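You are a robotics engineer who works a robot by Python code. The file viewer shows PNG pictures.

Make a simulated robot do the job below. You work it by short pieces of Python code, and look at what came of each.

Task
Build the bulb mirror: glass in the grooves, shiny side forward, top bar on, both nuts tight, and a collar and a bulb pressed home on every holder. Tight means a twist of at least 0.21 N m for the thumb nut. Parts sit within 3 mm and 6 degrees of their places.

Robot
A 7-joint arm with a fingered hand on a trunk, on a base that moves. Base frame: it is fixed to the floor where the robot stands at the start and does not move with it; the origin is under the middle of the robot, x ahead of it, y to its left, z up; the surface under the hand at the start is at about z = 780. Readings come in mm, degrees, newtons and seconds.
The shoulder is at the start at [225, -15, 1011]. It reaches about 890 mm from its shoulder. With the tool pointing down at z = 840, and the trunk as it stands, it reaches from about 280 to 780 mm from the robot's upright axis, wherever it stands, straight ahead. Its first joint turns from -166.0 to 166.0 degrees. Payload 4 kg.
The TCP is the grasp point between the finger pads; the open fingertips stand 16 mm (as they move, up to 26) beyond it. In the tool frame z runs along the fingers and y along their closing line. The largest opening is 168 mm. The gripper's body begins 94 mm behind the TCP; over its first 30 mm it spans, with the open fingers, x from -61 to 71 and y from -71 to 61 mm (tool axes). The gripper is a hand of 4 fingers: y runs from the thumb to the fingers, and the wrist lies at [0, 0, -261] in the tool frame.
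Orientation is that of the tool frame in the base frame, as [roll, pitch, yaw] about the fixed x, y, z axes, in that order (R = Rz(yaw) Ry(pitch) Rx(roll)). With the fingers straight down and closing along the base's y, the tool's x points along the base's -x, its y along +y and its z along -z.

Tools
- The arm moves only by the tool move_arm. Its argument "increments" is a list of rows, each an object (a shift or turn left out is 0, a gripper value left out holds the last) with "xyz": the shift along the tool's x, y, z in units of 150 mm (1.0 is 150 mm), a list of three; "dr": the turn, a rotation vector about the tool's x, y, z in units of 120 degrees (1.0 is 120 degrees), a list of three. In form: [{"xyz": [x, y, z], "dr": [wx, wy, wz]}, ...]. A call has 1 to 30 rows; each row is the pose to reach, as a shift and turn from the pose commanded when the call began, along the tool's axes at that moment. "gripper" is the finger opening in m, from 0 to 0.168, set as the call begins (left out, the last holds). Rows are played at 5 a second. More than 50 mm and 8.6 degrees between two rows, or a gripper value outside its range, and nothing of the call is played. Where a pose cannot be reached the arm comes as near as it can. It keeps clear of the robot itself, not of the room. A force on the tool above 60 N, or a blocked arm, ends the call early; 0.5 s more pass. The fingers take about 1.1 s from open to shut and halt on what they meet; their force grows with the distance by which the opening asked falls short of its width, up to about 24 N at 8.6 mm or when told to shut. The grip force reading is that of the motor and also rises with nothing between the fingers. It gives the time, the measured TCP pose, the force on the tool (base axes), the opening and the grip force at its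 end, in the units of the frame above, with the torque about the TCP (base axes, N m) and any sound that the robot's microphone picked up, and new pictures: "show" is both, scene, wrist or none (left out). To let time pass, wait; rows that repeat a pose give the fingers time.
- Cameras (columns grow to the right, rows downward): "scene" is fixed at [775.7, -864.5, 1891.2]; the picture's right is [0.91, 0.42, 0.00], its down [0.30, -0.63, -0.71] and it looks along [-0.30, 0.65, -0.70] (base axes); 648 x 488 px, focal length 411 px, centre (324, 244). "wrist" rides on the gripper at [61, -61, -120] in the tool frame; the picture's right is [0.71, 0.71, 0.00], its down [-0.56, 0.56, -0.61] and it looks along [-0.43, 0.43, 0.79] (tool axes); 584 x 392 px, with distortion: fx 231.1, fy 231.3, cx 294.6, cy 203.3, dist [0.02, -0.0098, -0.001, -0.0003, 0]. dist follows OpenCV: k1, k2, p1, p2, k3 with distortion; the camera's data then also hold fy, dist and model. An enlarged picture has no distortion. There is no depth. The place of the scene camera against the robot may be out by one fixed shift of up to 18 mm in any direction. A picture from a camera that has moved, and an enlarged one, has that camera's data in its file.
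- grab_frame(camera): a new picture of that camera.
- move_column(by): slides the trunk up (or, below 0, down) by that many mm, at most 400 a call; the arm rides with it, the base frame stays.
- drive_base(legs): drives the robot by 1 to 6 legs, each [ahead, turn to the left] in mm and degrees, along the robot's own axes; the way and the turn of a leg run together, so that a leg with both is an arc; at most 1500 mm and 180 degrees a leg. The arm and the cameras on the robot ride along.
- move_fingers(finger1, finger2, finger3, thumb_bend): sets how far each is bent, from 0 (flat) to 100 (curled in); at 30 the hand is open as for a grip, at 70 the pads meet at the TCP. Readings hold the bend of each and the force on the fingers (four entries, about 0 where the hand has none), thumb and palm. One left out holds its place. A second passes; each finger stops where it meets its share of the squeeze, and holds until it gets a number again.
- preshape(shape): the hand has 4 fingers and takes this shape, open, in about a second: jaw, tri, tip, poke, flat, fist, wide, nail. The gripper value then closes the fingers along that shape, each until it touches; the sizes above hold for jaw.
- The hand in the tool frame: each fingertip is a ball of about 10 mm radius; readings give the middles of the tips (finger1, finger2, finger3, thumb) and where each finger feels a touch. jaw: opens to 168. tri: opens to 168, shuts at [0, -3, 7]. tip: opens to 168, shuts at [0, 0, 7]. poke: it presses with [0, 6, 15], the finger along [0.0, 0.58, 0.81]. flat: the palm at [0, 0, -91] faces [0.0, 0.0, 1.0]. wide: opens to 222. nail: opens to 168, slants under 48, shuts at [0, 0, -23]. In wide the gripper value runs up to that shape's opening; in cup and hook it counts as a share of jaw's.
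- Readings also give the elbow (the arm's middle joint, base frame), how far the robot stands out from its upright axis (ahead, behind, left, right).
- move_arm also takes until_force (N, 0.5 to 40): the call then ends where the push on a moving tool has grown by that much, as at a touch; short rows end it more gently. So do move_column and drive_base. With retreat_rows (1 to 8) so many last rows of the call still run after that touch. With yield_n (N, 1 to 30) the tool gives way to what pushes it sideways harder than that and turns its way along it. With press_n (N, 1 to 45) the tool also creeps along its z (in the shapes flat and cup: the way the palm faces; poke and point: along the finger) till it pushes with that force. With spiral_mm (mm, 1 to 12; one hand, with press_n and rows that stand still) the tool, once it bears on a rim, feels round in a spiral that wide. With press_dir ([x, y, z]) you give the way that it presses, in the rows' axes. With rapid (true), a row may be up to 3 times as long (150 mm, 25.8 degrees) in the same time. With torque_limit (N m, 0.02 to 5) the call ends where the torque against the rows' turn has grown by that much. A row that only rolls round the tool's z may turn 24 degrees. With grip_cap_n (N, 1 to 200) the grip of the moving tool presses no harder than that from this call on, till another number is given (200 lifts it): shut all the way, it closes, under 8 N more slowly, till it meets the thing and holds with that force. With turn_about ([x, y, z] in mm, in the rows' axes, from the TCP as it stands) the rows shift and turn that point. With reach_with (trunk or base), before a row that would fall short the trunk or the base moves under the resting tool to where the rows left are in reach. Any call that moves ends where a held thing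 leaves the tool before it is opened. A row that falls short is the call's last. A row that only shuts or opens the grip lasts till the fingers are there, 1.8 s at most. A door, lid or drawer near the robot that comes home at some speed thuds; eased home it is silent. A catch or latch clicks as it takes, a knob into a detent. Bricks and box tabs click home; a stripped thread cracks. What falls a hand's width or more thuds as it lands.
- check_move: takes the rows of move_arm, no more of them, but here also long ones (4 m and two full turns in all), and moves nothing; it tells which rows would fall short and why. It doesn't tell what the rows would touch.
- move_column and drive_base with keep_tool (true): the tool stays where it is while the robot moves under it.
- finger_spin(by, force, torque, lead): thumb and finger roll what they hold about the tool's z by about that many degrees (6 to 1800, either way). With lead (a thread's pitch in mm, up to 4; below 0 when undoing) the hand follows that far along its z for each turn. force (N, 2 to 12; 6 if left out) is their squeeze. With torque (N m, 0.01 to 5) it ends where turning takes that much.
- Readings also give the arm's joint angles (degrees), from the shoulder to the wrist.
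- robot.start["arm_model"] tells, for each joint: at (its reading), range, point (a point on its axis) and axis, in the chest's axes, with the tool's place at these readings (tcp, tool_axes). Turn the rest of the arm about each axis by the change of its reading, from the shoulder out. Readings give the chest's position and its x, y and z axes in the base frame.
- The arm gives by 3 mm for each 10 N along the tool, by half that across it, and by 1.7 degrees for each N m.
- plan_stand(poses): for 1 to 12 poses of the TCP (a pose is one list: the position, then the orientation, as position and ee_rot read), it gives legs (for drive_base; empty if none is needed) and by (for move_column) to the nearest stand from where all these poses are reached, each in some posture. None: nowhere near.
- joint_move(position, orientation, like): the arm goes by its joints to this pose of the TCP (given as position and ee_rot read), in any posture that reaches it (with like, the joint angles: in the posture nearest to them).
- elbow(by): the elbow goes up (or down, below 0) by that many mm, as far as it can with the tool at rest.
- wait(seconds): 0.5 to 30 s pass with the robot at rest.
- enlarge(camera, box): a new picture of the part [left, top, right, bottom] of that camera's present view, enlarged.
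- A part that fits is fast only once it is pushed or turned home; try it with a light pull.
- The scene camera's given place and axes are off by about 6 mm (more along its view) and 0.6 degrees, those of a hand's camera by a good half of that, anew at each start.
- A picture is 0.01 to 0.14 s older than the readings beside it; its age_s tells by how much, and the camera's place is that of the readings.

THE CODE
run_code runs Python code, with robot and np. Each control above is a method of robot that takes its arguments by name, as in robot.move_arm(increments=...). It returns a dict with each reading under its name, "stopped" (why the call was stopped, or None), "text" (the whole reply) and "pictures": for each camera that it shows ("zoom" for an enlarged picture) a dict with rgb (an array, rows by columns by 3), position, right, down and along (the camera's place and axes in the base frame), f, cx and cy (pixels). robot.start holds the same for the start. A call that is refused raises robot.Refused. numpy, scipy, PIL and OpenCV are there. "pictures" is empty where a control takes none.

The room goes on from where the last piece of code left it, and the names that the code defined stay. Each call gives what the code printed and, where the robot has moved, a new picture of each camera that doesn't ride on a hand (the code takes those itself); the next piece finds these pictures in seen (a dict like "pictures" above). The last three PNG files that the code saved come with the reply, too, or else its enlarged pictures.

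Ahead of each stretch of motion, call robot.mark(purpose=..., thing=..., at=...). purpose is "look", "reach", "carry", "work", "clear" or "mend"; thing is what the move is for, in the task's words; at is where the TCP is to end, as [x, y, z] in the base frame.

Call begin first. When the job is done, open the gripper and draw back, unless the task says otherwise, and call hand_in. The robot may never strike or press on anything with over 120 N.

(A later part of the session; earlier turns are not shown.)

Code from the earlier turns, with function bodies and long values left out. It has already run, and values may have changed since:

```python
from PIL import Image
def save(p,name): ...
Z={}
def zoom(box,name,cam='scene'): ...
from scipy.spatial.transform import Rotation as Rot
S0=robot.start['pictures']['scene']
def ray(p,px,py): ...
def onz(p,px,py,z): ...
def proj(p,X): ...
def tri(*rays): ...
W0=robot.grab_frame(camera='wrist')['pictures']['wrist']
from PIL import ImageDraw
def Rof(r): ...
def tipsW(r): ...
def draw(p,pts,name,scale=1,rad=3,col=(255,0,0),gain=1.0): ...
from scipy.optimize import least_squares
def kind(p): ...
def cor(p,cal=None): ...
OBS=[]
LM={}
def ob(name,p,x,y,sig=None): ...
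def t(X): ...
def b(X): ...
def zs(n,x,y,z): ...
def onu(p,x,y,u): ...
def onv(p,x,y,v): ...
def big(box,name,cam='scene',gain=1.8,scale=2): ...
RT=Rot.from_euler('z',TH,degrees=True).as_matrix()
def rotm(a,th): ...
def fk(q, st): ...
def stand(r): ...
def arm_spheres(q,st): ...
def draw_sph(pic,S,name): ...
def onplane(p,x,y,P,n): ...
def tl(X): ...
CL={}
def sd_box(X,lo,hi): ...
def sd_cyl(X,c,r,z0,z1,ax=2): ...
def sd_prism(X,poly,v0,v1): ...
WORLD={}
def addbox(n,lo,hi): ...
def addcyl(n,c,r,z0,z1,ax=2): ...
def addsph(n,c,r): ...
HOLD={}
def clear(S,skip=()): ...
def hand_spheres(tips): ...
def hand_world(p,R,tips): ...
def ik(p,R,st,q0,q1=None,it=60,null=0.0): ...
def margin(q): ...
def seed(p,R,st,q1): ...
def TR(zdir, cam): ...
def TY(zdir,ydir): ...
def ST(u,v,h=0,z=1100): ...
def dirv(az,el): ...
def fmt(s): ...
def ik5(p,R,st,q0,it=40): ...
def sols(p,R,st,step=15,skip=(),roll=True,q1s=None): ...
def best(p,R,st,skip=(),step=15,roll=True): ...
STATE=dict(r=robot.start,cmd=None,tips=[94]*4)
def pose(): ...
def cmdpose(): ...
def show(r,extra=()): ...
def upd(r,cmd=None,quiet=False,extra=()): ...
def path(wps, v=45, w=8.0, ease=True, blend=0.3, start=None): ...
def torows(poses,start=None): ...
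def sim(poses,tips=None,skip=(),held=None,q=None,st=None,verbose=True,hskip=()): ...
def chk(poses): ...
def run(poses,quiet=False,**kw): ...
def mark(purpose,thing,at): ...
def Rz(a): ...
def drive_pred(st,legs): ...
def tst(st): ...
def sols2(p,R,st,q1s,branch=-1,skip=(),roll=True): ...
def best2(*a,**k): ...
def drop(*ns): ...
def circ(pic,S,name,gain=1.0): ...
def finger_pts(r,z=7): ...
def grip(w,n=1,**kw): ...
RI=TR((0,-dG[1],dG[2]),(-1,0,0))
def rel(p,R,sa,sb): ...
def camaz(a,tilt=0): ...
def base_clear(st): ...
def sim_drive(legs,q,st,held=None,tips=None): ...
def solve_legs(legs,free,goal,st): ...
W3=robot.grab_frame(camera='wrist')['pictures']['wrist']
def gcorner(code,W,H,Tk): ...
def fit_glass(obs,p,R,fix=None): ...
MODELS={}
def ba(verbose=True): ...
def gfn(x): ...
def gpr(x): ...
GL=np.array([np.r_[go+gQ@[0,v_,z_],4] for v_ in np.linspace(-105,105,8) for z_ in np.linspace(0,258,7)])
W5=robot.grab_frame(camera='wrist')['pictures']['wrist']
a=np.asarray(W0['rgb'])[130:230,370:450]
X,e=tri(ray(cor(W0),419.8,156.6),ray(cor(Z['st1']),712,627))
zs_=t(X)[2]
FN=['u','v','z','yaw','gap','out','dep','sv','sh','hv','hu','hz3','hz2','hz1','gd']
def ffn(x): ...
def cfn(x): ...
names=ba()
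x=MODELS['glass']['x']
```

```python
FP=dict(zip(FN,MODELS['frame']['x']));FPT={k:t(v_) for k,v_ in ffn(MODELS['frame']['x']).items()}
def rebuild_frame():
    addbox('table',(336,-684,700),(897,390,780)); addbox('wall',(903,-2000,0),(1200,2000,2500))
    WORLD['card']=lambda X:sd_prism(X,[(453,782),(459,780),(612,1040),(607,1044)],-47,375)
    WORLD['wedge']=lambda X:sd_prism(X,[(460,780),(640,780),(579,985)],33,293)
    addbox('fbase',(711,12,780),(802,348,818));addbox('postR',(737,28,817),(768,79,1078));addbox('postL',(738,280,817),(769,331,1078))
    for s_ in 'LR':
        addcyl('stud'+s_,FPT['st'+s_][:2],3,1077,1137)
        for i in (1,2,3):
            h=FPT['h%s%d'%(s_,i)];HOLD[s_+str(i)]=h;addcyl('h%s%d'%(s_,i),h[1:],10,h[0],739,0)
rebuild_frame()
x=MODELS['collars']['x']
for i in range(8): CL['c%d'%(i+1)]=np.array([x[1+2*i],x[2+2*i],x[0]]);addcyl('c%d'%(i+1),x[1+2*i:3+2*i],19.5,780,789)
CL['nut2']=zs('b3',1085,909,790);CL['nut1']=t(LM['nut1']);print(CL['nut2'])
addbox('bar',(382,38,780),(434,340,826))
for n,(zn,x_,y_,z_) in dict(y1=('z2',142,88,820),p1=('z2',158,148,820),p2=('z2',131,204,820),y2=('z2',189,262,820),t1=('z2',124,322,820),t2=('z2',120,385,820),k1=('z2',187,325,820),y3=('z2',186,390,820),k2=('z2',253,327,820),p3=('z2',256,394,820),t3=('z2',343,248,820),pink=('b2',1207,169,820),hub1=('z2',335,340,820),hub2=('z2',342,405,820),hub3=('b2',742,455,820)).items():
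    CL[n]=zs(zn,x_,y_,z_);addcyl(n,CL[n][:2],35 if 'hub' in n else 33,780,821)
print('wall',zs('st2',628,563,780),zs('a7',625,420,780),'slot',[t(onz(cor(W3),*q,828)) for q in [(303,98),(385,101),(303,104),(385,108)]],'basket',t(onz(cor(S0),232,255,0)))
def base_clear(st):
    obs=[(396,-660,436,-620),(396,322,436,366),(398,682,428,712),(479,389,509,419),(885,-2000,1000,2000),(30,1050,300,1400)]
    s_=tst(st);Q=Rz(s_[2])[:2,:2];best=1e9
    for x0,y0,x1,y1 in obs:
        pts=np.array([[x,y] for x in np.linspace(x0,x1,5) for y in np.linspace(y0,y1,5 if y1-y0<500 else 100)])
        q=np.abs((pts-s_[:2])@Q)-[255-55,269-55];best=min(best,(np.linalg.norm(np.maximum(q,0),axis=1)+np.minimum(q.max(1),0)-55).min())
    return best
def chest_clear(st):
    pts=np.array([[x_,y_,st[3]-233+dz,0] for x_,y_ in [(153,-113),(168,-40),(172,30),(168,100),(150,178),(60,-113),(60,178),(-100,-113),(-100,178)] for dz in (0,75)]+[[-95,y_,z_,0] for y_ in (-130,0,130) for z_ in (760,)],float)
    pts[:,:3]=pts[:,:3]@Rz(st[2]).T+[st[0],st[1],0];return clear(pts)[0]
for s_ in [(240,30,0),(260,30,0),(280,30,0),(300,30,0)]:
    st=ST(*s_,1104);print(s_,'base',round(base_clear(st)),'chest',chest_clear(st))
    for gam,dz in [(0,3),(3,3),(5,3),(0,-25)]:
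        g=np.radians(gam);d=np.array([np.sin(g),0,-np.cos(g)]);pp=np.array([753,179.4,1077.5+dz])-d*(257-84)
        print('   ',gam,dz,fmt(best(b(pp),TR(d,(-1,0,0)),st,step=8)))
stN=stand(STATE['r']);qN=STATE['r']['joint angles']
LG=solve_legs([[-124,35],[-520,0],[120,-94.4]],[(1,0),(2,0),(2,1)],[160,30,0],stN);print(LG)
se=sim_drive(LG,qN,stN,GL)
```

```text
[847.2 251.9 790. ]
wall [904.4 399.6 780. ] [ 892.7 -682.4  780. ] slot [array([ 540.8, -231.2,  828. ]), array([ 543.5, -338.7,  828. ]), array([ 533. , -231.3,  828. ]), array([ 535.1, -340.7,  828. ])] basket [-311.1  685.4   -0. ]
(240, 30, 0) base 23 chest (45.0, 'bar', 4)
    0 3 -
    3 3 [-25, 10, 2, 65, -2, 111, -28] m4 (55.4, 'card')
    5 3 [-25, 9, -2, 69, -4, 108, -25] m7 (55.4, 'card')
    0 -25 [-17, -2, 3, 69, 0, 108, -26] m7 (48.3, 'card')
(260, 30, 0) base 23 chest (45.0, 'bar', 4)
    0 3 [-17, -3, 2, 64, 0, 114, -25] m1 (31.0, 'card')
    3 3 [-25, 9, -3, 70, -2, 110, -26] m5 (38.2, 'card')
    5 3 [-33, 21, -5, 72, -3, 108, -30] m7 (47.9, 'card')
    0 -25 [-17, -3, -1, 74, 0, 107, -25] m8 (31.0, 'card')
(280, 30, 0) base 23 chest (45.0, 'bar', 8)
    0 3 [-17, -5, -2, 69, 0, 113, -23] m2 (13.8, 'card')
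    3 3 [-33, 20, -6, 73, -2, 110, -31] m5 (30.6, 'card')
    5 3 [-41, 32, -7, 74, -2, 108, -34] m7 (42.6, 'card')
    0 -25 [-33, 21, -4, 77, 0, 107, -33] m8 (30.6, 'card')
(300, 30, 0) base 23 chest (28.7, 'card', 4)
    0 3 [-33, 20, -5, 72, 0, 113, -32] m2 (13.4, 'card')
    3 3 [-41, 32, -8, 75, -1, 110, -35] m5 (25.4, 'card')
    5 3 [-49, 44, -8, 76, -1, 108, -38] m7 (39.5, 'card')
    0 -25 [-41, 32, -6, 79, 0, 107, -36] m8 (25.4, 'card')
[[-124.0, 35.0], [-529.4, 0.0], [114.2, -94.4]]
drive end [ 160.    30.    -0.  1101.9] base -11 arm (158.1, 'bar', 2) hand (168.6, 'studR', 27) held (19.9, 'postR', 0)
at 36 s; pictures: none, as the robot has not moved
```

```python
for L0 in ([[-124,35],[-520,0],[120,-94.4]],[[-220,25],[-480,0],[230,-84.4]],[[-260,28],[-480,0],[260,-87.4]],[[-300,30],[-480,0],[300,-89.4]]):
    LG=solve_legs(L0,[(1,0),(2,0),(2,1)],[160,30,0],stN);print(LG)
    print([round(base_clear(s_)) for s_ in drive_pred(stN,LG)][::2]);sim_drive(LG,qN,stN,GL)
    print([tst(drive_pred(stN,LG[:i])[-1]) for i in (1,2)])
```

```text
[[-124.0, 35.0], [-529.4, 0.0], [114.2, -94.4]]
[-11, 8, 28, 50, 72, 63, 63, 63, 63, 63, 63, 63, 63, 64, 81, 111, 130, 139, 158, 171, 177, 173, 160, 139, 110, 73, 39, 31]
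drive end [ 160.    30.    -0.  1101.9] base -11 arm (158.1, 'bar', 2) hand (168.6, 'studR', 27) held (19.9, 'postR', 0)
[array([  50.6,  483.3,   94.4, 1101.9]), array([  90.9,  -44.6,   94.4, 1101.9])]
[[-220.0, 25.0], [-552.1, 0.0], [301.5, -84.4]]
[-6, 18, 42, 65, 88, 112, 118, 118, 118, 118, 118, 123, 134, 157, 188, 225, 266, 293, 301, 296, 295, 293, 286, 273, 253, 229, 198, 163, 123, 81, 45, 31]
drive end [ 160.    29.9   -0.  1101.9] base -6 arm (166.7, 'bar', 0) hand (230.1, 'card', 37) held (38.5, 'card', 0)
[array([  10.4,  394.8,   84.4, 1101.9]), array([ -43.8, -154.7,   84.4, 1101.9])]
[[-260.0, 28.0], [-496.2, 0.0], [271.9, -87.4]]
[-6, 17, 40, 63, 85, 108, 119, 121, 121, 121, 121, 122, 125, 137, 162, 196, 235, 278, 271, 268, 269, 271, 267, 257, 241, 218, 190, 157, 119, 78, 44, 31]
drive end [ 160.    29.9   -0.  1101.9] base -6 arm (166.7, 'bar', 0) hand (229.5, 'card', 27) held (38.4, 'card', 0)
[array([   4.6,  355.5,   87.4, 1101.9]), array([ -18.2, -140.1,   87.4, 1101.9])]
[[-300.0, 30.0], [-451.4, 0.0], [259.8, -89.4]]
[-6, 18, 42, 66, 89, 113, 122, 124, 127, 128, 128, 128, 128, 132, 148, 173, 206, 244, 261, 256, 256, 259, 260, 255, 243, 226, 202, 172, 138, 98, 59, 34]
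drive end [ 160.    29.9   -0.  1101.9] base -6 arm (166.7, 'bar', 0) hand (225.5, 'card', 27) held (38.5, 'card', 0)
[array([  -1.6,  316.6,   89.4, 1101.9]), array([  -6.6, -134.8,   89.4, 1101.9])]
at 36 s; pictures: none, as the robot has not moved
```

```python
big([150,190,330,325],'fl',gain=1.4)
LG=solve_legs([[-170,33],[-500,0],[180,-92.4]],[(1,0),(2,0),(2,1)],[160,30,0],stN);print(LG)
print([round(base_clear(s_)) for s_ in drive_pred(stN,LG)][::2]);sim_drive(LG,qN,stN,GL)
im=Image.open('fl.png');d=ImageDraw.Draw(im)
for s_ in drive_pred(stN,LG)[::4]:
    c4=np.array([[255,215,0],[200,269,0],[-200,269,0],[-255,215,0],[-255,-215,0],[-200,-269,0],[200,-269,0],[255,-215,0],[255,215,0]])@Rz(s_[2]).T+[s_[0],s_[1],0]
    d.line([tuple(x) for x in proj(cor(Z['fl']),c4)],fill=(255,0,0))
im.save('fl.png')
```

```text
[[-170.0, 33.0], [-515.6, 0.0], [163.5, -92.4]]
[-9, 9, 28, 47, 66, 85, 84, 84, 84, 84, 84, 84, 84, 87, 106, 137, 175, 175, 182, 195, 203, 203, 195, 180, 158, 129, 93, 55, 32]
drive end [ 160.    30.    -0.  1101.9] base -9 arm (166.7, 'bar', 0) hand (193.3, 'studR', 27) held (36.9, 'card', 21)
at 36 s; pictures: fl.png
```

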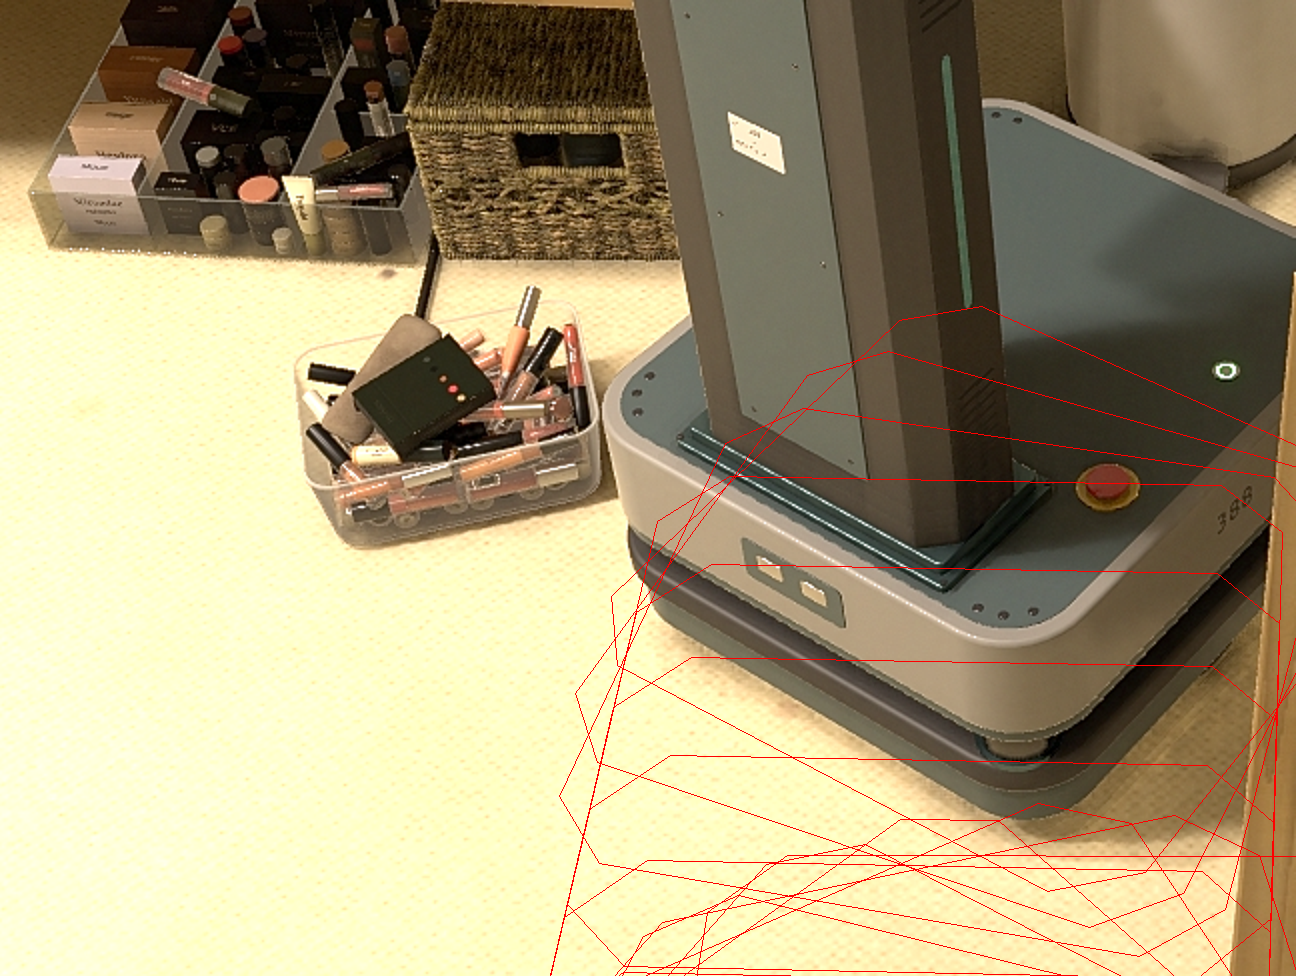

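```python
mark('mend','glass',(533,-285,984))
r=upd(robot.drive_base(legs=LG[:2]));stN=stand(r);print(tst(stN))
if not r['stopped']:
    h=tst(stN)[2]
    cands=[]
    for a0 in (0,):
        L2=solve_legs([[160,-h],[5,0]],[(0,0),(0,1),(1,0)],[160,28,0],stN);print(L2)
    se=sim_drive(L2,r['joint angles'],stN,GL)
```

```text
t=40.9 stop: None | tcp [ 549.5  103.7 1275. ] z [0.259, 0.009, -0.966] y [-0.705, 0.685, -0.182] | F [ 0.6 -0.1 -4.9] T [0.04, -0.03, 0.01] | w 8.7 gf 24.2 [22.7, 23.1, 27.5, 0.0, 30.2, 0.1] | q [92, -20, 4, 57, -18, 105, -100] cz 1102.8
    touch : [[7.6, 4.3, 4.9], [3.8, 9.8, 5.6], [-9.2, -4.3, 5.7], [-4.1, -6.7, 5.7]]
    stops so far : 1
[  54.6  -76.3   91.9 1102.8]
[[162.0, -91.9], [4.4, 0.0]]
drive end [ 160.    28.    -0.  1102.8] base 33 arm (167.4, 'bar', 0) hand (198.1, 'studR', 27) held (38.5, 'card', 14)
at 41 s; pictures: scene
```

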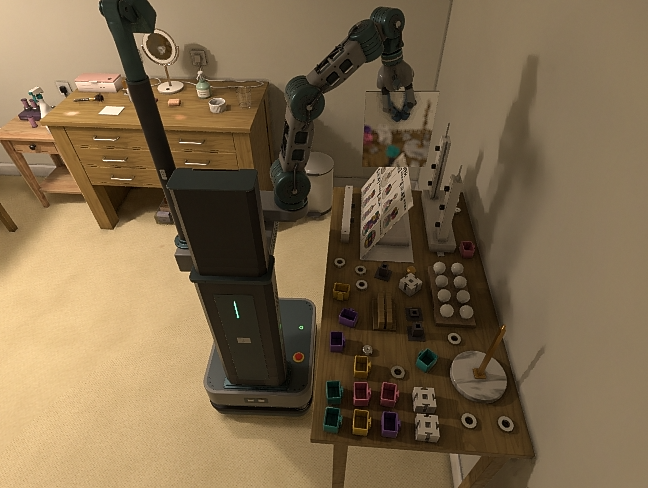

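```python
W6=robot.grab_frame(camera='wrist')['pictures']['wrist'];Z['W6']=W6;draw(W6,[],'W6',scale=2,gain=1.1)
big([0,0,292,196],'W6a','wrist',gain=1.3)
big([355,85,445,175],'g5',gain=1.3)
r=upd(robot.drive_base(legs=[[164,-91.9]]));stN=stand(r);print(tst(stN),base_clear(stN))
```

```text
t=45.8 stop: None | tcp [ 319.4 -474.6 1275.1] z [0.002, -0.258, -0.966] y [0.707, 0.684, -0.181] | F [ 0.1 -0.  -5.4] T [0.01, 0.04, -0.01] | w 8.7 gf 24.2 [22.1, 22.3, 27.1, 0.1, 29.5, 0.0] | q [92, -20, 4, 57, -18, 105, -100] cz 1103.3
    touch : [[7.1, 3.9, 5.1], [3.6, 9.1, 6.1], [-8.0, -4.0, 5.7], [-4.3, -6.4, 6.0]]
    stops so far : 1
[ 154.5   26.6   -0.  1103.3] 36.35234534485255
at 46 s; pictures: scene, W6.png, W6a.png, g5.png
```

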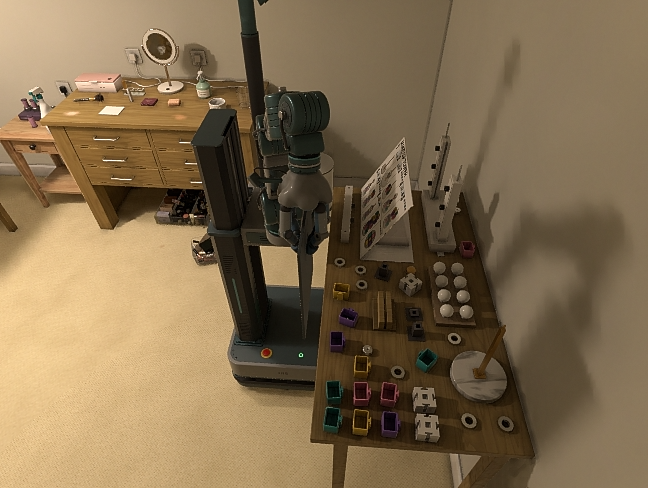

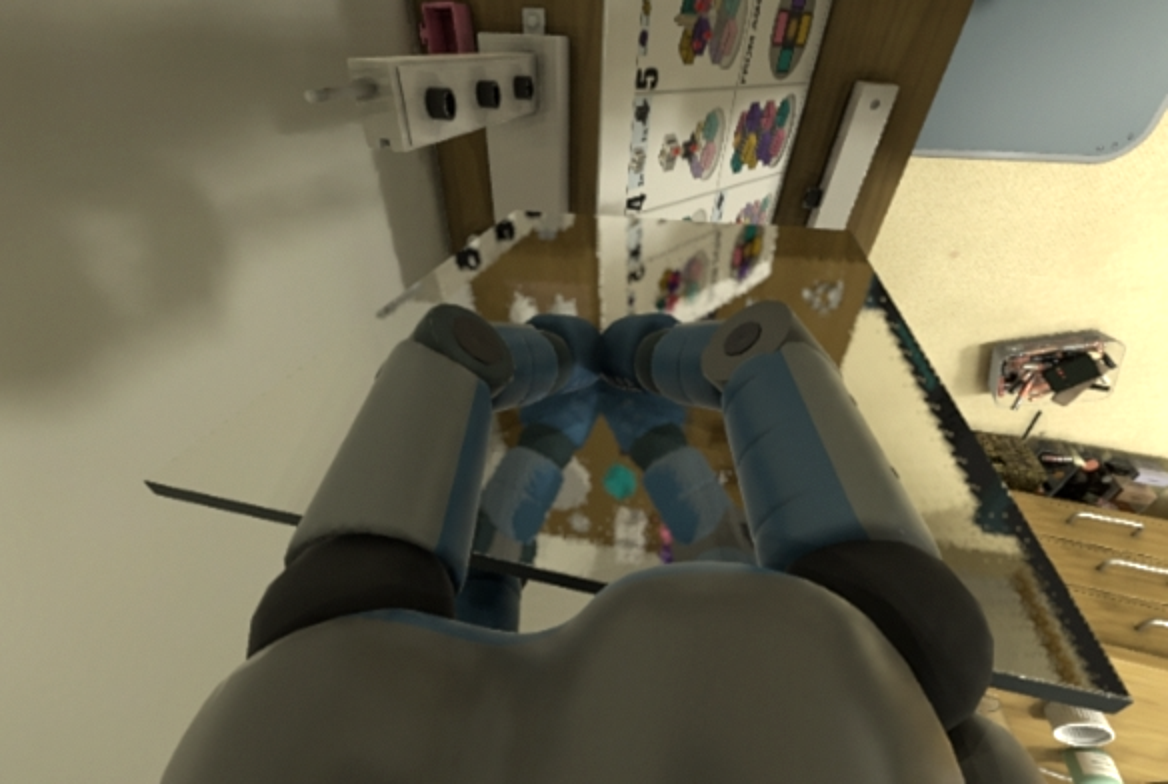

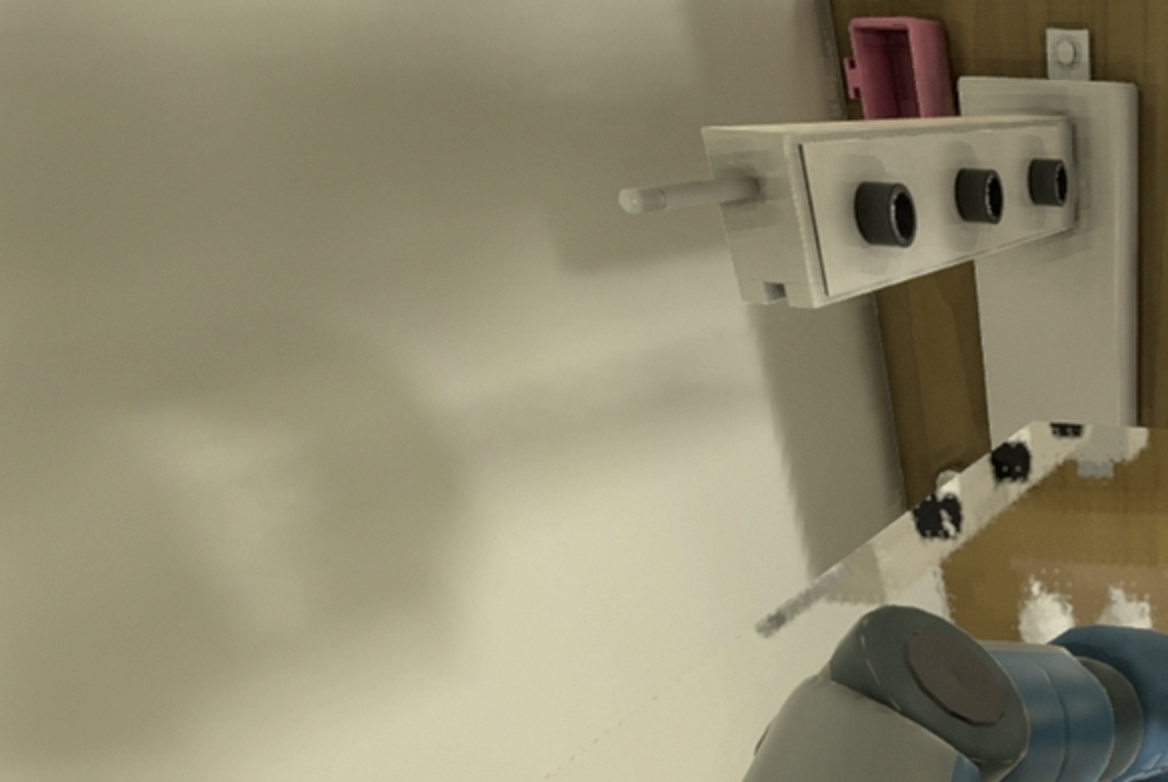

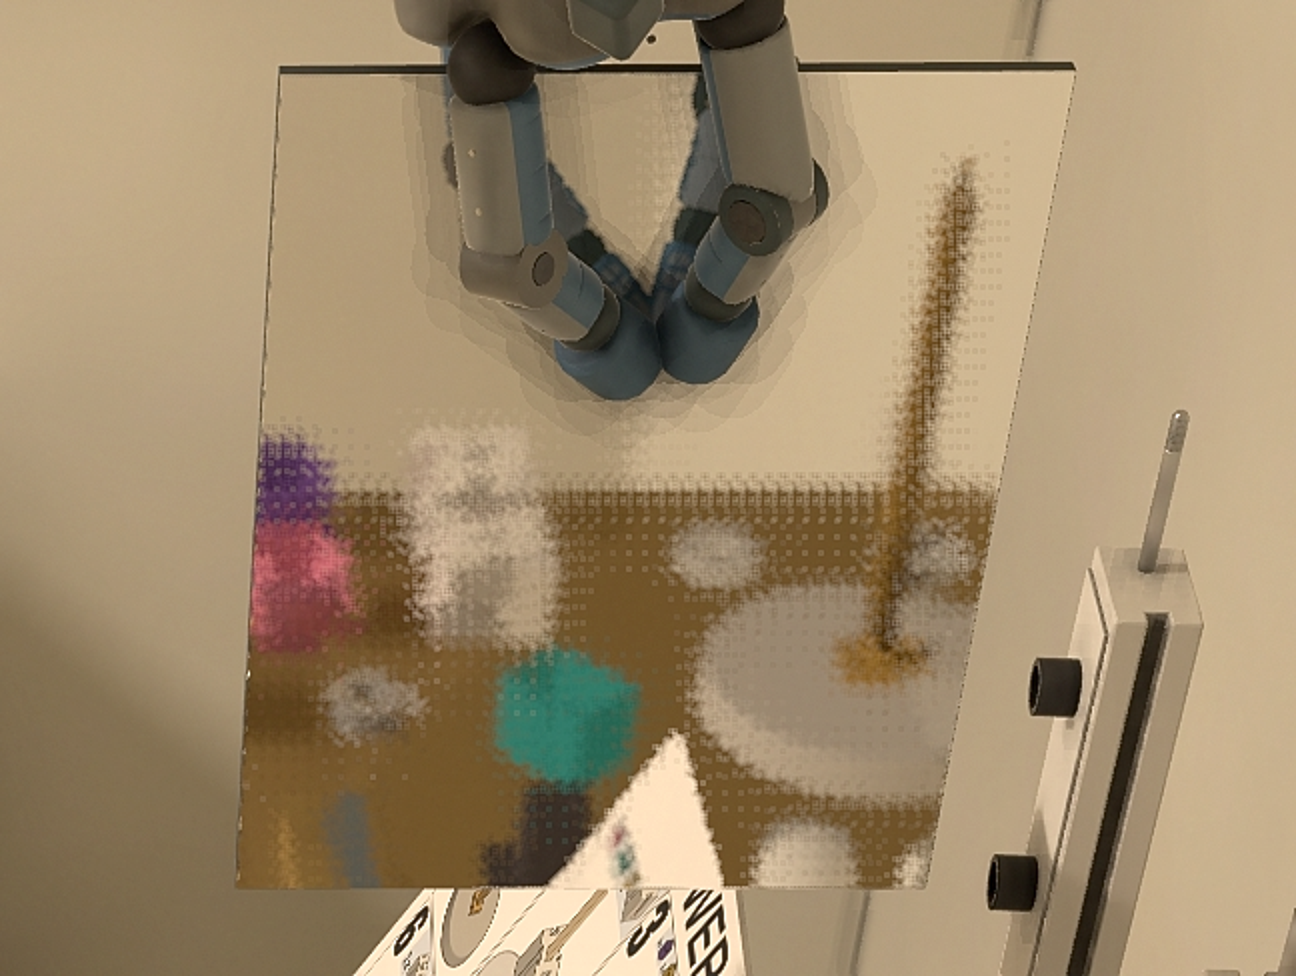

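```python
for n,w in dict(stR=(632,200),sfR=(752,186),pRro=(702,127),pRfo=(786,135),pRfi=(815,307),pRri=(744,302),hR3=(902,214),hR2=(993,196),hR1=(1060,182)).items(): ob(n,Z['W6a'],*w,0.35)
ob('barR',W6,437.8,52.3,0.5)
ob('tabR',Z['W6a'],1066,51);ob('tabR',Z['b1'],1092,767,0.2)
OBS[:]=[o for o in OBS if not (o[0] in('hR3','hR2','hL2') and o[1]['f']==Z['w2']['f'] and o[1]['cx']==Z['w2']['cx'])]
drop('gbL','gbR')
names=ba();FP=dict(zip(FN,MODELS['frame']['x']));print({k:round(float(v_),1) for k,v_ in FP.items()});print(MODELS['collars']['x']);x=MODELS['glass']['x'];print('glass',x[:2],np.round(np.degrees(x[5:8]),2),x[8:11])
FPT={k:t(v_) for k,v_ in ffn(MODELS['frame']['x']).items()}
pa,Ra=pose()
PP=path([((430,-400,1130),TR((0.08,-0.2,-1),(-1,0,0))),((520,-300,1062),TR((0.03,-0.25,-1),(-1,0,0))),((533,-284,1040),RI)],v=36)
s1=sim(PP,held=GL);c=chk(PP)
P2=path([((533,-284,984),RI)],start=PP[-1],v=15);sim(P2,q=s1['q'])
q=np.array(STATE['r']['joint angles'])
for p_,R_ in PP: q,e=ik(p_,R_,stN,q);print(np.round(q),end=' ')
```

```text
cal [-2.93, 9.29, 32.97, -0.04, -0.46, -0.07] [-2.87, -0.26, -2.01, 0.16, -0.29, 0.06] rms 0.68
 bad t1_0 s [703. 712.] [-0.5 -2.8]
 bad t1_1 s [433. 701.] [ 1.1 -3.1]
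 bad t1_0 w [846. 517.] [-2.3  1.4]
 bad pRfo w [786. 135.] [-2.9 -1.7]
{'u': 753.7, 'v': 180.6, 'z': 1076.5, 'yaw': -0.4, 'gap': 101.1, 'out': 150.5, 'dep': 28.8, 'sv': 135.8, 'sh': 56.5, 'hv': 125.7, 'hu': 30.8, 'hz3': -40.3, 'hz2': -120.2, 'hz1': -200.3, 'gd': 55.2}
[ 790.1  383.5  -68.5  457.6 -100.6  462.  -166.5  564.8 -481.3  740.6 -361.7  740.  -608.   833.  -609.8  847.4  324.7]
glass [209.2 256.1] [-1.1  1.3 -0.1] [ 532.4 -286.6  796.5]
sim rows 13 err 0.0002 margin 0 arm (116.3, 'card', 2, 5) hand (183.4, 'card', 13, 12) held (19.0, 'rack2', 35, 12) q [-61, 129, 60, 15, -84, 96, -30]
check: every row is in reach
fingertips at the last pose, as now bent (base frame): [[590.0, -66.0, 1034.0], [606.0, -59.0, 1032.0], [613.0, -75.0, 1037.0], [596.0, -80.0, 1037.0]]
sim rows 6 err 0.0002 margin 0 arm (141.1, 'bar', 2, 0) hand (137.4, 'rack2', 7, 5) held  q [-67, 134, 73, 3, -84, 96, -28]
[ 92. -21.   3.  62. -21. 102. -97.] [ 90. -19.  -0.  70. -28.  98. -89.] [ 85. -11.  -2.  77. -44.  93. -75.] [ 70.  14.   2.  75. -83.  89. -46.] [ 25.  75.  15.  64. -84.  85. -61.] [  6.  92.  25.  54. -84.  84. -59.] [ -8. 103.  33.  46. -84.  85. -56.] [-22. 112.  39.  39. -84.  86. -52.] [-34. 119.  45.  32. -84.  88. -46.] [-45. 124.  50.  27. -84.  90. -41.] [-53. 127.  54.  21. -84.  92. -35.] [-59. 128.  58.  17. -84.  95. -31.] [-61. 129.  60.  15. -84.  96. -30.]
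at 46 s; pictures: scene
```

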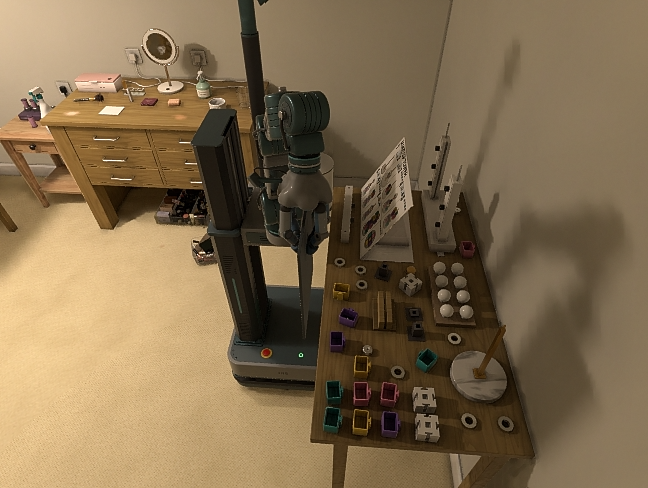

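```python
def jpath(qs,st=None,v=45,w=8.0,jv=12,q0=None):
    # smooth joint-space path through the postures qs -> tool poses (offset so that it starts at the commanded pose)
    st=stand(STATE['r']) if st is None else st
    own=q0 is None
    Q=np.array([STATE['r']['joint angles'] if own else q0]+[list(x) for x in qs],float)
    d=np.r_[0,np.cumsum(np.linalg.norm(np.diff(Q,axis=0),axis=1)+1e-6)]
    if len(Q)>2:
        from scipy.interpolate import PchipInterpolator
        sp=PchipInterpolator(d,Q)
    else: sp=lambda s:Q[0]+np.outer(np.atleast_1d(s)/d[-1],Q[1]-Q[0])
    ss=np.linspace(0,d[-1],160);QQ=sp(ss);F=[fk(q,st)[:2] for q in QQ]
    c=[0]
    for i in range(1,len(F)): c.append(c[-1]+max(np.linalg.norm(F[i][0]-F[i-1][0])/v,np.degrees(Rot.from_matrix(F[i][1].T@F[i-1][1]).magnitude())/w,np.abs(QQ[i]-QQ[i-1]).max()/jv))
    tot=c[-1];n=int(np.ceil(tot))+1
    while True:
        wts=np.array([min(1,0.45+0.35*i,0.3+0.35*(n-1-i)) for i in range(n)])
        if wts.sum()>=tot:break
        n+=1
    sr=np.interp(np.cumsum(wts)/wts.sum()*tot,c,ss);out=[fk(q,st)[:2] for q in sp(sr)]
    if own:
        p0,R0_=cmdpose();dp=p0-F[0][0];dr=Rot.from_matrix(R0_@F[0][1].T).as_rotvec()
        out=[(p+dp*(1-(i+1)/n),Rot.from_rotvec(dr*(1-(i+1)/n)).as_matrix()@R) for i,(p,R) in enumerate(out)]
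    return out
def qfor(pt,R,q1,st=None,j5=0,j6=50,j7=None):
    st=stand(STATE['r']) if st is None else st
    s0=seed(b(pt),R,st,q1);s0[4]=j5;s0[5]=j6;q,e=ik5(b(pt),R,st,s0,50)
    if e>1e-3: print('qfor: no solution',round(e,4))
    return q
def trace(PP,q=None,st=None,every=2):
    q=np.array(STATE['r']['joint angles'] if q is None else q,float);st=stand(STATE['r']) if st is None else st
    for i,(p_,R_) in enumerate(PP):
        q,e=ik(p_,R_,st,q)
        if i%every==0 or i==len(PP)-1: print(i,t(p_).round(),np.round(q),'tilt %.0f'%np.degrees(np.arccos(-R_[2,2])))
qT=qfor((533,-284,1042),RI,60);print(qT)
PP=jpath([qT],v=36);s1=sim(PP,held=GL);trace(PP)
P2=path([((533,-284,984),RI)],start=PP[-1],v=15);sim(P2,q=s1['q'])
```

```text
[ 60.  -45.6 -11.3 124.   30.1  60.  -86.5]
sim rows 13 err 0.0002 margin 12 arm (151.2, 'y1', 2, 9) hand (183.7, 'card', 13, 12) held (21.0, 'rack2', 35, 12) q [45, -21, -16, 128, 27, 59, -93]
0 [ 334. -472. 1269.] [  92.  -22.    4.   59.  -17.  103. -100.] tilt 14
2 [ 390. -456. 1243.] [ 89. -26.   3.  67. -11.  98. -97.] tilt 13
4 [ 447. -428. 1209.] [ 86. -32.   1.  76.  -7.  91. -92.] tilt 12
6 [ 494. -392. 1169.] [ 70. -19.  -5.  90.  -6.  84. -89.] tilt 11
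8 [ 527. -349. 1123.] [ 58. -15.  -9. 104.   8.  76. -94.] tilt 10
10 [ 538. -303. 1069.] [ 50. -19. -13. 119.  20.  65. -94.] tilt 11
12 [ 533. -284. 1042.] [ 45. -21. -16. 128.  27.  59. -93.] tilt 15
sim rows 6 err 0.0002 margin 11 arm (152.6, 'y1', 2, 3) hand (137.4, 'rack2', 7, 5) held  q [46, -21, -11, 136, 20, 47, -86]
at 46 s; pictures: none, as the robot has not moved
```

```python
r=run(PP)
W7=robot.grab_frame(camera='wrist')['pictures']['wrist'];Z['W7']=W7;draw(W7,[],'W7',scale=2,gain=1.3)
big([230,70,450,150],'W7a','wrist',gain=1.8)
big([355,262,427,342],'s7',gain=2.0)
```

```text
t=48.9 stop: None | tcp [ 534.1 -284.2 1043. ] z [0.001, -0.264, -0.965] y [0.706, 0.683, -0.186] | F [-0.7  0.6 -5.1] T [-0.0, 0.04, -0.02] | w 8.2 gf 24.2 [21.5, 21.7, 26.5, 0.0, 29.3, 0.1] | q [45, -22, -16, 128, 28, 59, -93] cz 1103.6
    touch : [[6.9, 4.4, 4.7], [4.3, 9.1, 5.6], [-9.0, -4.0, 5.7], [-3.9, -6.8, 5.6]]
    joints allow a turn about the tool's z of : [280.0, -80.0]
    stops so far : 1
at 49 s; pictures: scene, W7.png, W7a.png, s7.png
```

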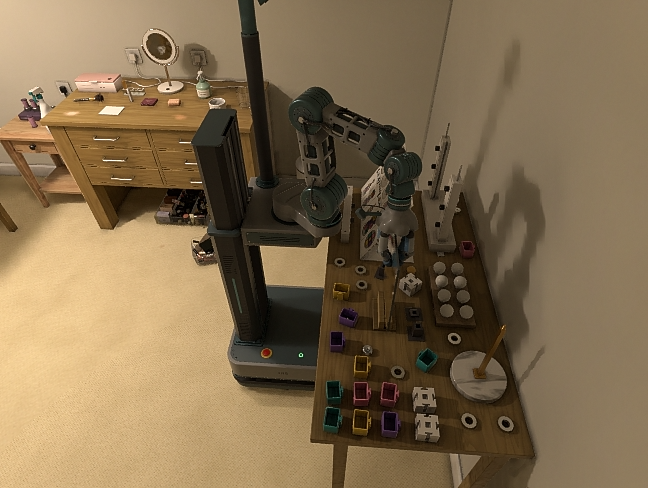

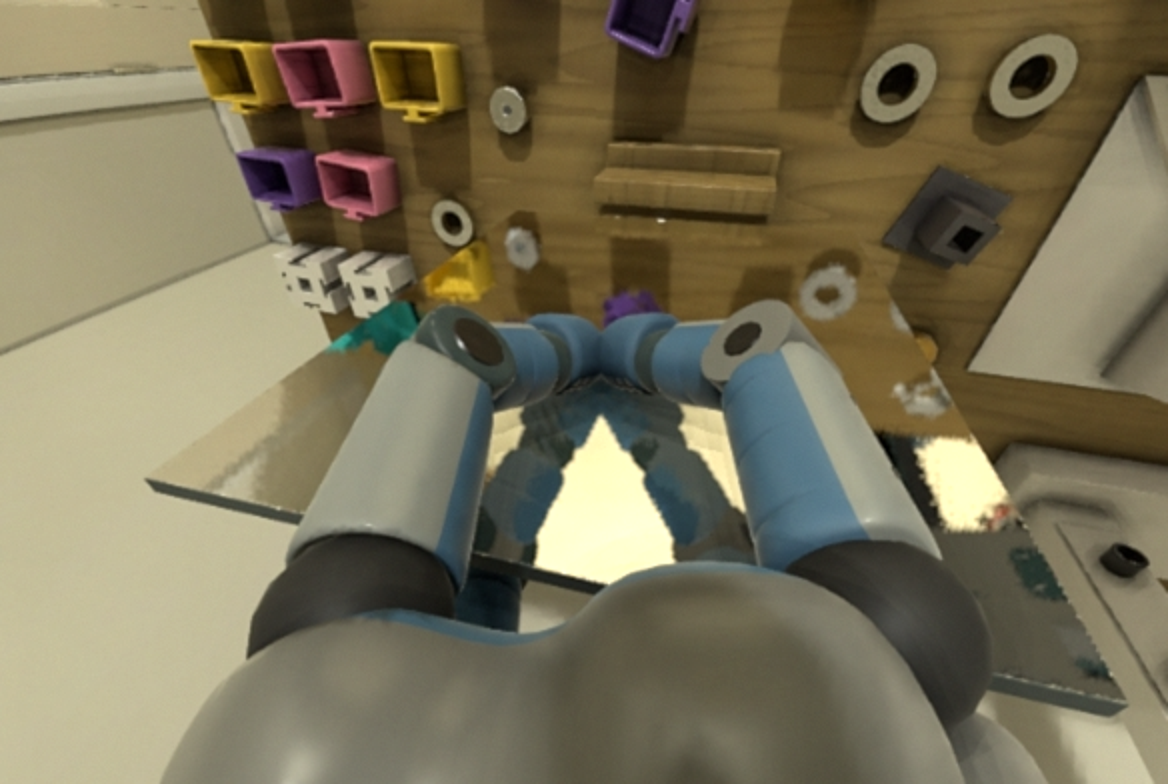

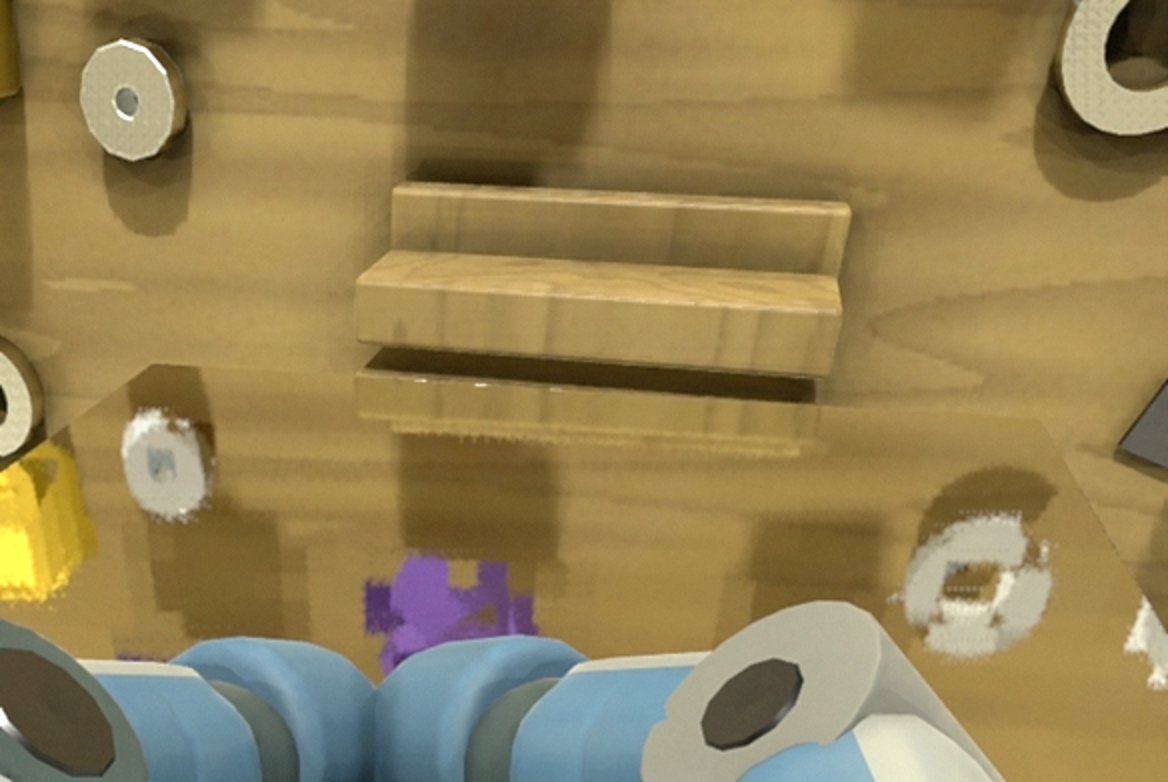

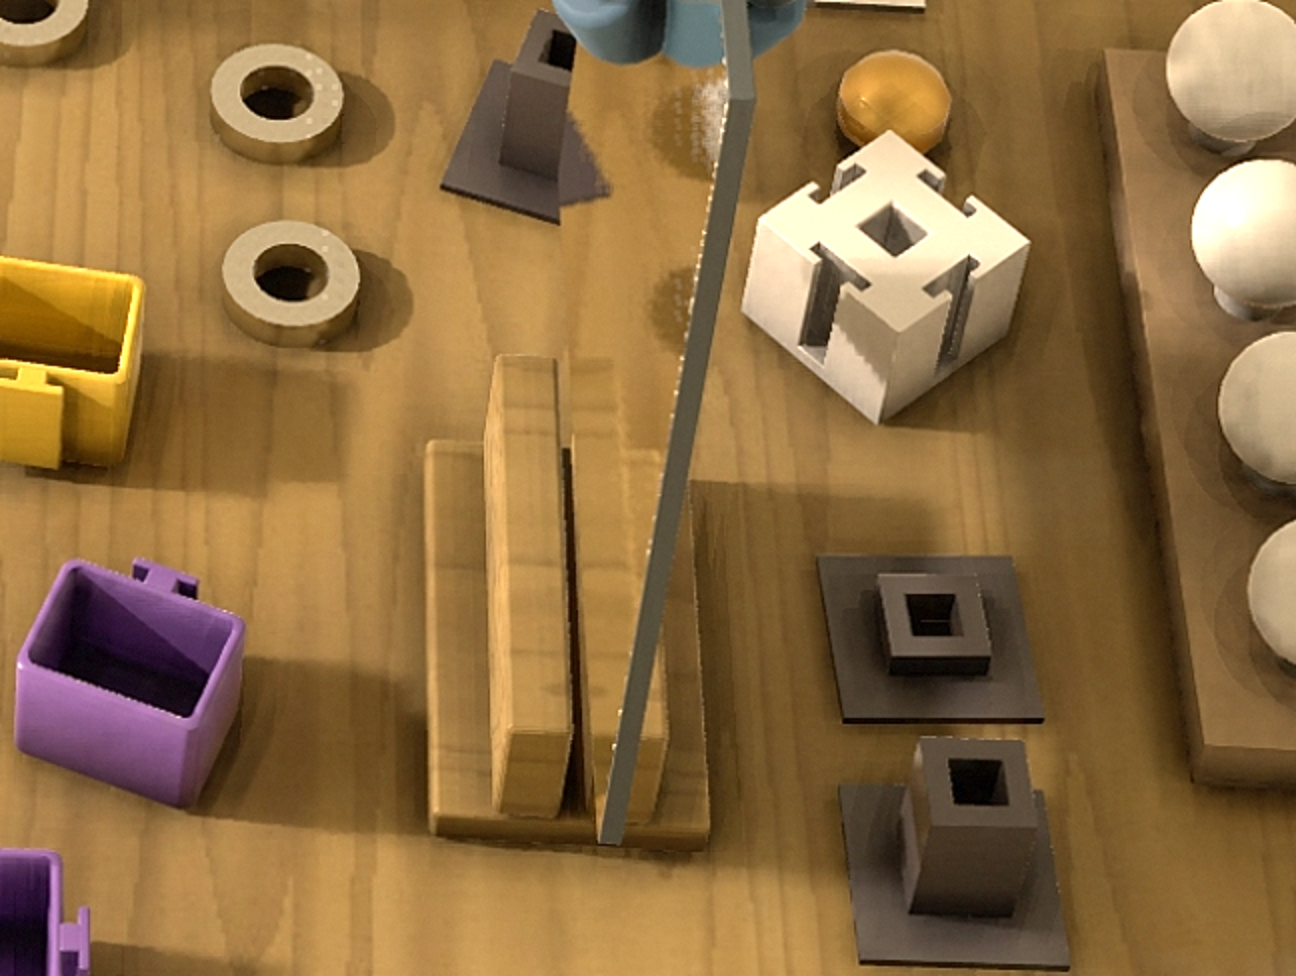

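```python
def fit_glass(obs,p,R,Rnom,W=210,H=257):
    def f(x):
        Q=Rnom@Rot.from_rotvec(x[3:6]).as_matrix();res=[]
        for code,pic,uv in obs:
            res.append((proj(cor(pic),b(x[:3])+Q@gcorner(code,W,H,5))-uv)/(pic['f']/(411*1.6 if kind(pic)=='s' else 231)))
        res.append([((p+R@[0,0,6.]-b(x[:3]))@Q[:,0])/0.8*0.4])
        return np.concatenate(res)
    s=least_squares(f,np.r_[t(p)-[0,0,190],0,0,0]);print('res',np.round(s.fun,1))
    Q=Rnom@Rot.from_rotvec(s.x[3:6]).as_matrix()
    print('bottom middle',s.x[:3],'turns about u,v,z',np.round(np.degrees(s.x[3:6]),2))
    return R.T@(b(s.x[:3])-p),R.T@Q
p,R=pose()
go,gQ=fit_glass([('BOf',Z['W7a'],(155,364)),('BIf',Z['W7a'],(1040,419)),('TOf',W7,(72.3,239.8)),('TIf',W7,(563.3,352.3)),('BOf',Z['s7'],(600,843)),('BOb',Z['s7'],(622,844)),('TOf',Z['s7'],(729,97)),('TOb',Z['s7'],(756,97))],p,R,RT)
for nm,w,s in [('cheek near outer',(358,279),(510,731)),('cheek far outer',(841,310),(497,356)),('cheek near inner',(358,341),(572,731)),('cheek far inner',(829,376),(557,356))]:
    X,e=tri(ray(cor(Z['W7a']),*w),ray(cor(Z['s7']),*s));print(nm,t(X),e)
print(zs('s7',668,738,830),zs('s7',510,731,830),zs('s7',572,731,830))
X,e=tri(ray(cor(Z['W7a']),126,102),ray(cor(Z['n1']),312,246));print('nut1',t(X),e)
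```

```text
res [-0.7 -0.8 -0.2  0.3  0.  -0.6  0.2  0.1  0.3 -0.1  0.3 -0.1  0.9 -0.   0.7  0.1 -0.5]
bottom middle [ 534.7 -286.3  851.8] turns about u,v,z [-1.1  0.1  0.1]
cheek near outer [ 515.2 -343.4  828.6] [0.8, 0.8]
cheek far outer [ 515.1 -226.3  830.2] [1.0, 1.0]
cheek near inner [ 530.  -343.1  829.5] [0.6, 0.6]
cheek far inner [ 530.3 -225.6  830.4] [0.5, 0.5]
[ 552.8 -344.2  830. ] [ 514.2 -344.6  830. ] [ 529.4 -343.6  830. ]
nut1 [ 481.5 -418.   794.6] [1.1, 1.1]
at 49 s; pictures: none, as the robot has not moved
```

```python
def gpose(pos,Q=None):
    Q=RT if Q is None else Q;R=Q@gQ.T;return (t(b(pos)-R@go),R)
STATE['cmd']=None
PP=path([gpose((533.4,-285,840)),gpose((533.4,-285,786))],v=10,ease=False)
sim(PP)
r=run(PP,until_force=4)
p,R=pose();print('glass bottom',t(p+R@go))
big([355,262,427,342],'s7',gain=2.0)
```

```text
sim rows 7 err 0.0000 margin 11 arm (152.5, 'y1', 2, 4) hand (130.7, 'rack2', 7, 6) held  q [47, -21, -10, 136, 18, 46, -85]
t=52.2 stop: stopped in row 7: the force on the tool changed by as much as was asked; the commanded pose now lies on the row's line, as far along as the tool got | tcp [ 531.3 -285.8  983.1] z [0.002, -0.243, -0.97] y [0.712, 0.682, -0.169] | F [-0.9 -0.6 -3.5] T [-0.02, -0.05, -0.06] | w 8.2 gf 24.1 [21.7, 22.1, 27.2, 0.0, 30.0, 0.0] | q [47, -20, -11, 135, 18, 47, -86] cz 1103.5
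    touch : [[7.5, 3.6, 4.9], [4.3, 8.2, 6.0], [-8.9, -4.4, 5.9], [-4.6, -6.9, 6.5]]
    joints allow a turn about the tool's z of : [280.0, -90.0]
    stops so far : 1
    stopped in row 7 : the force on the tool changed by as much as was asked; the commanded pose now lies on the row's line, as far along as the tool got
glass bottom [ 532.3 -283.7  791.9]
at 52 s; pictures: scene, s7.png
```

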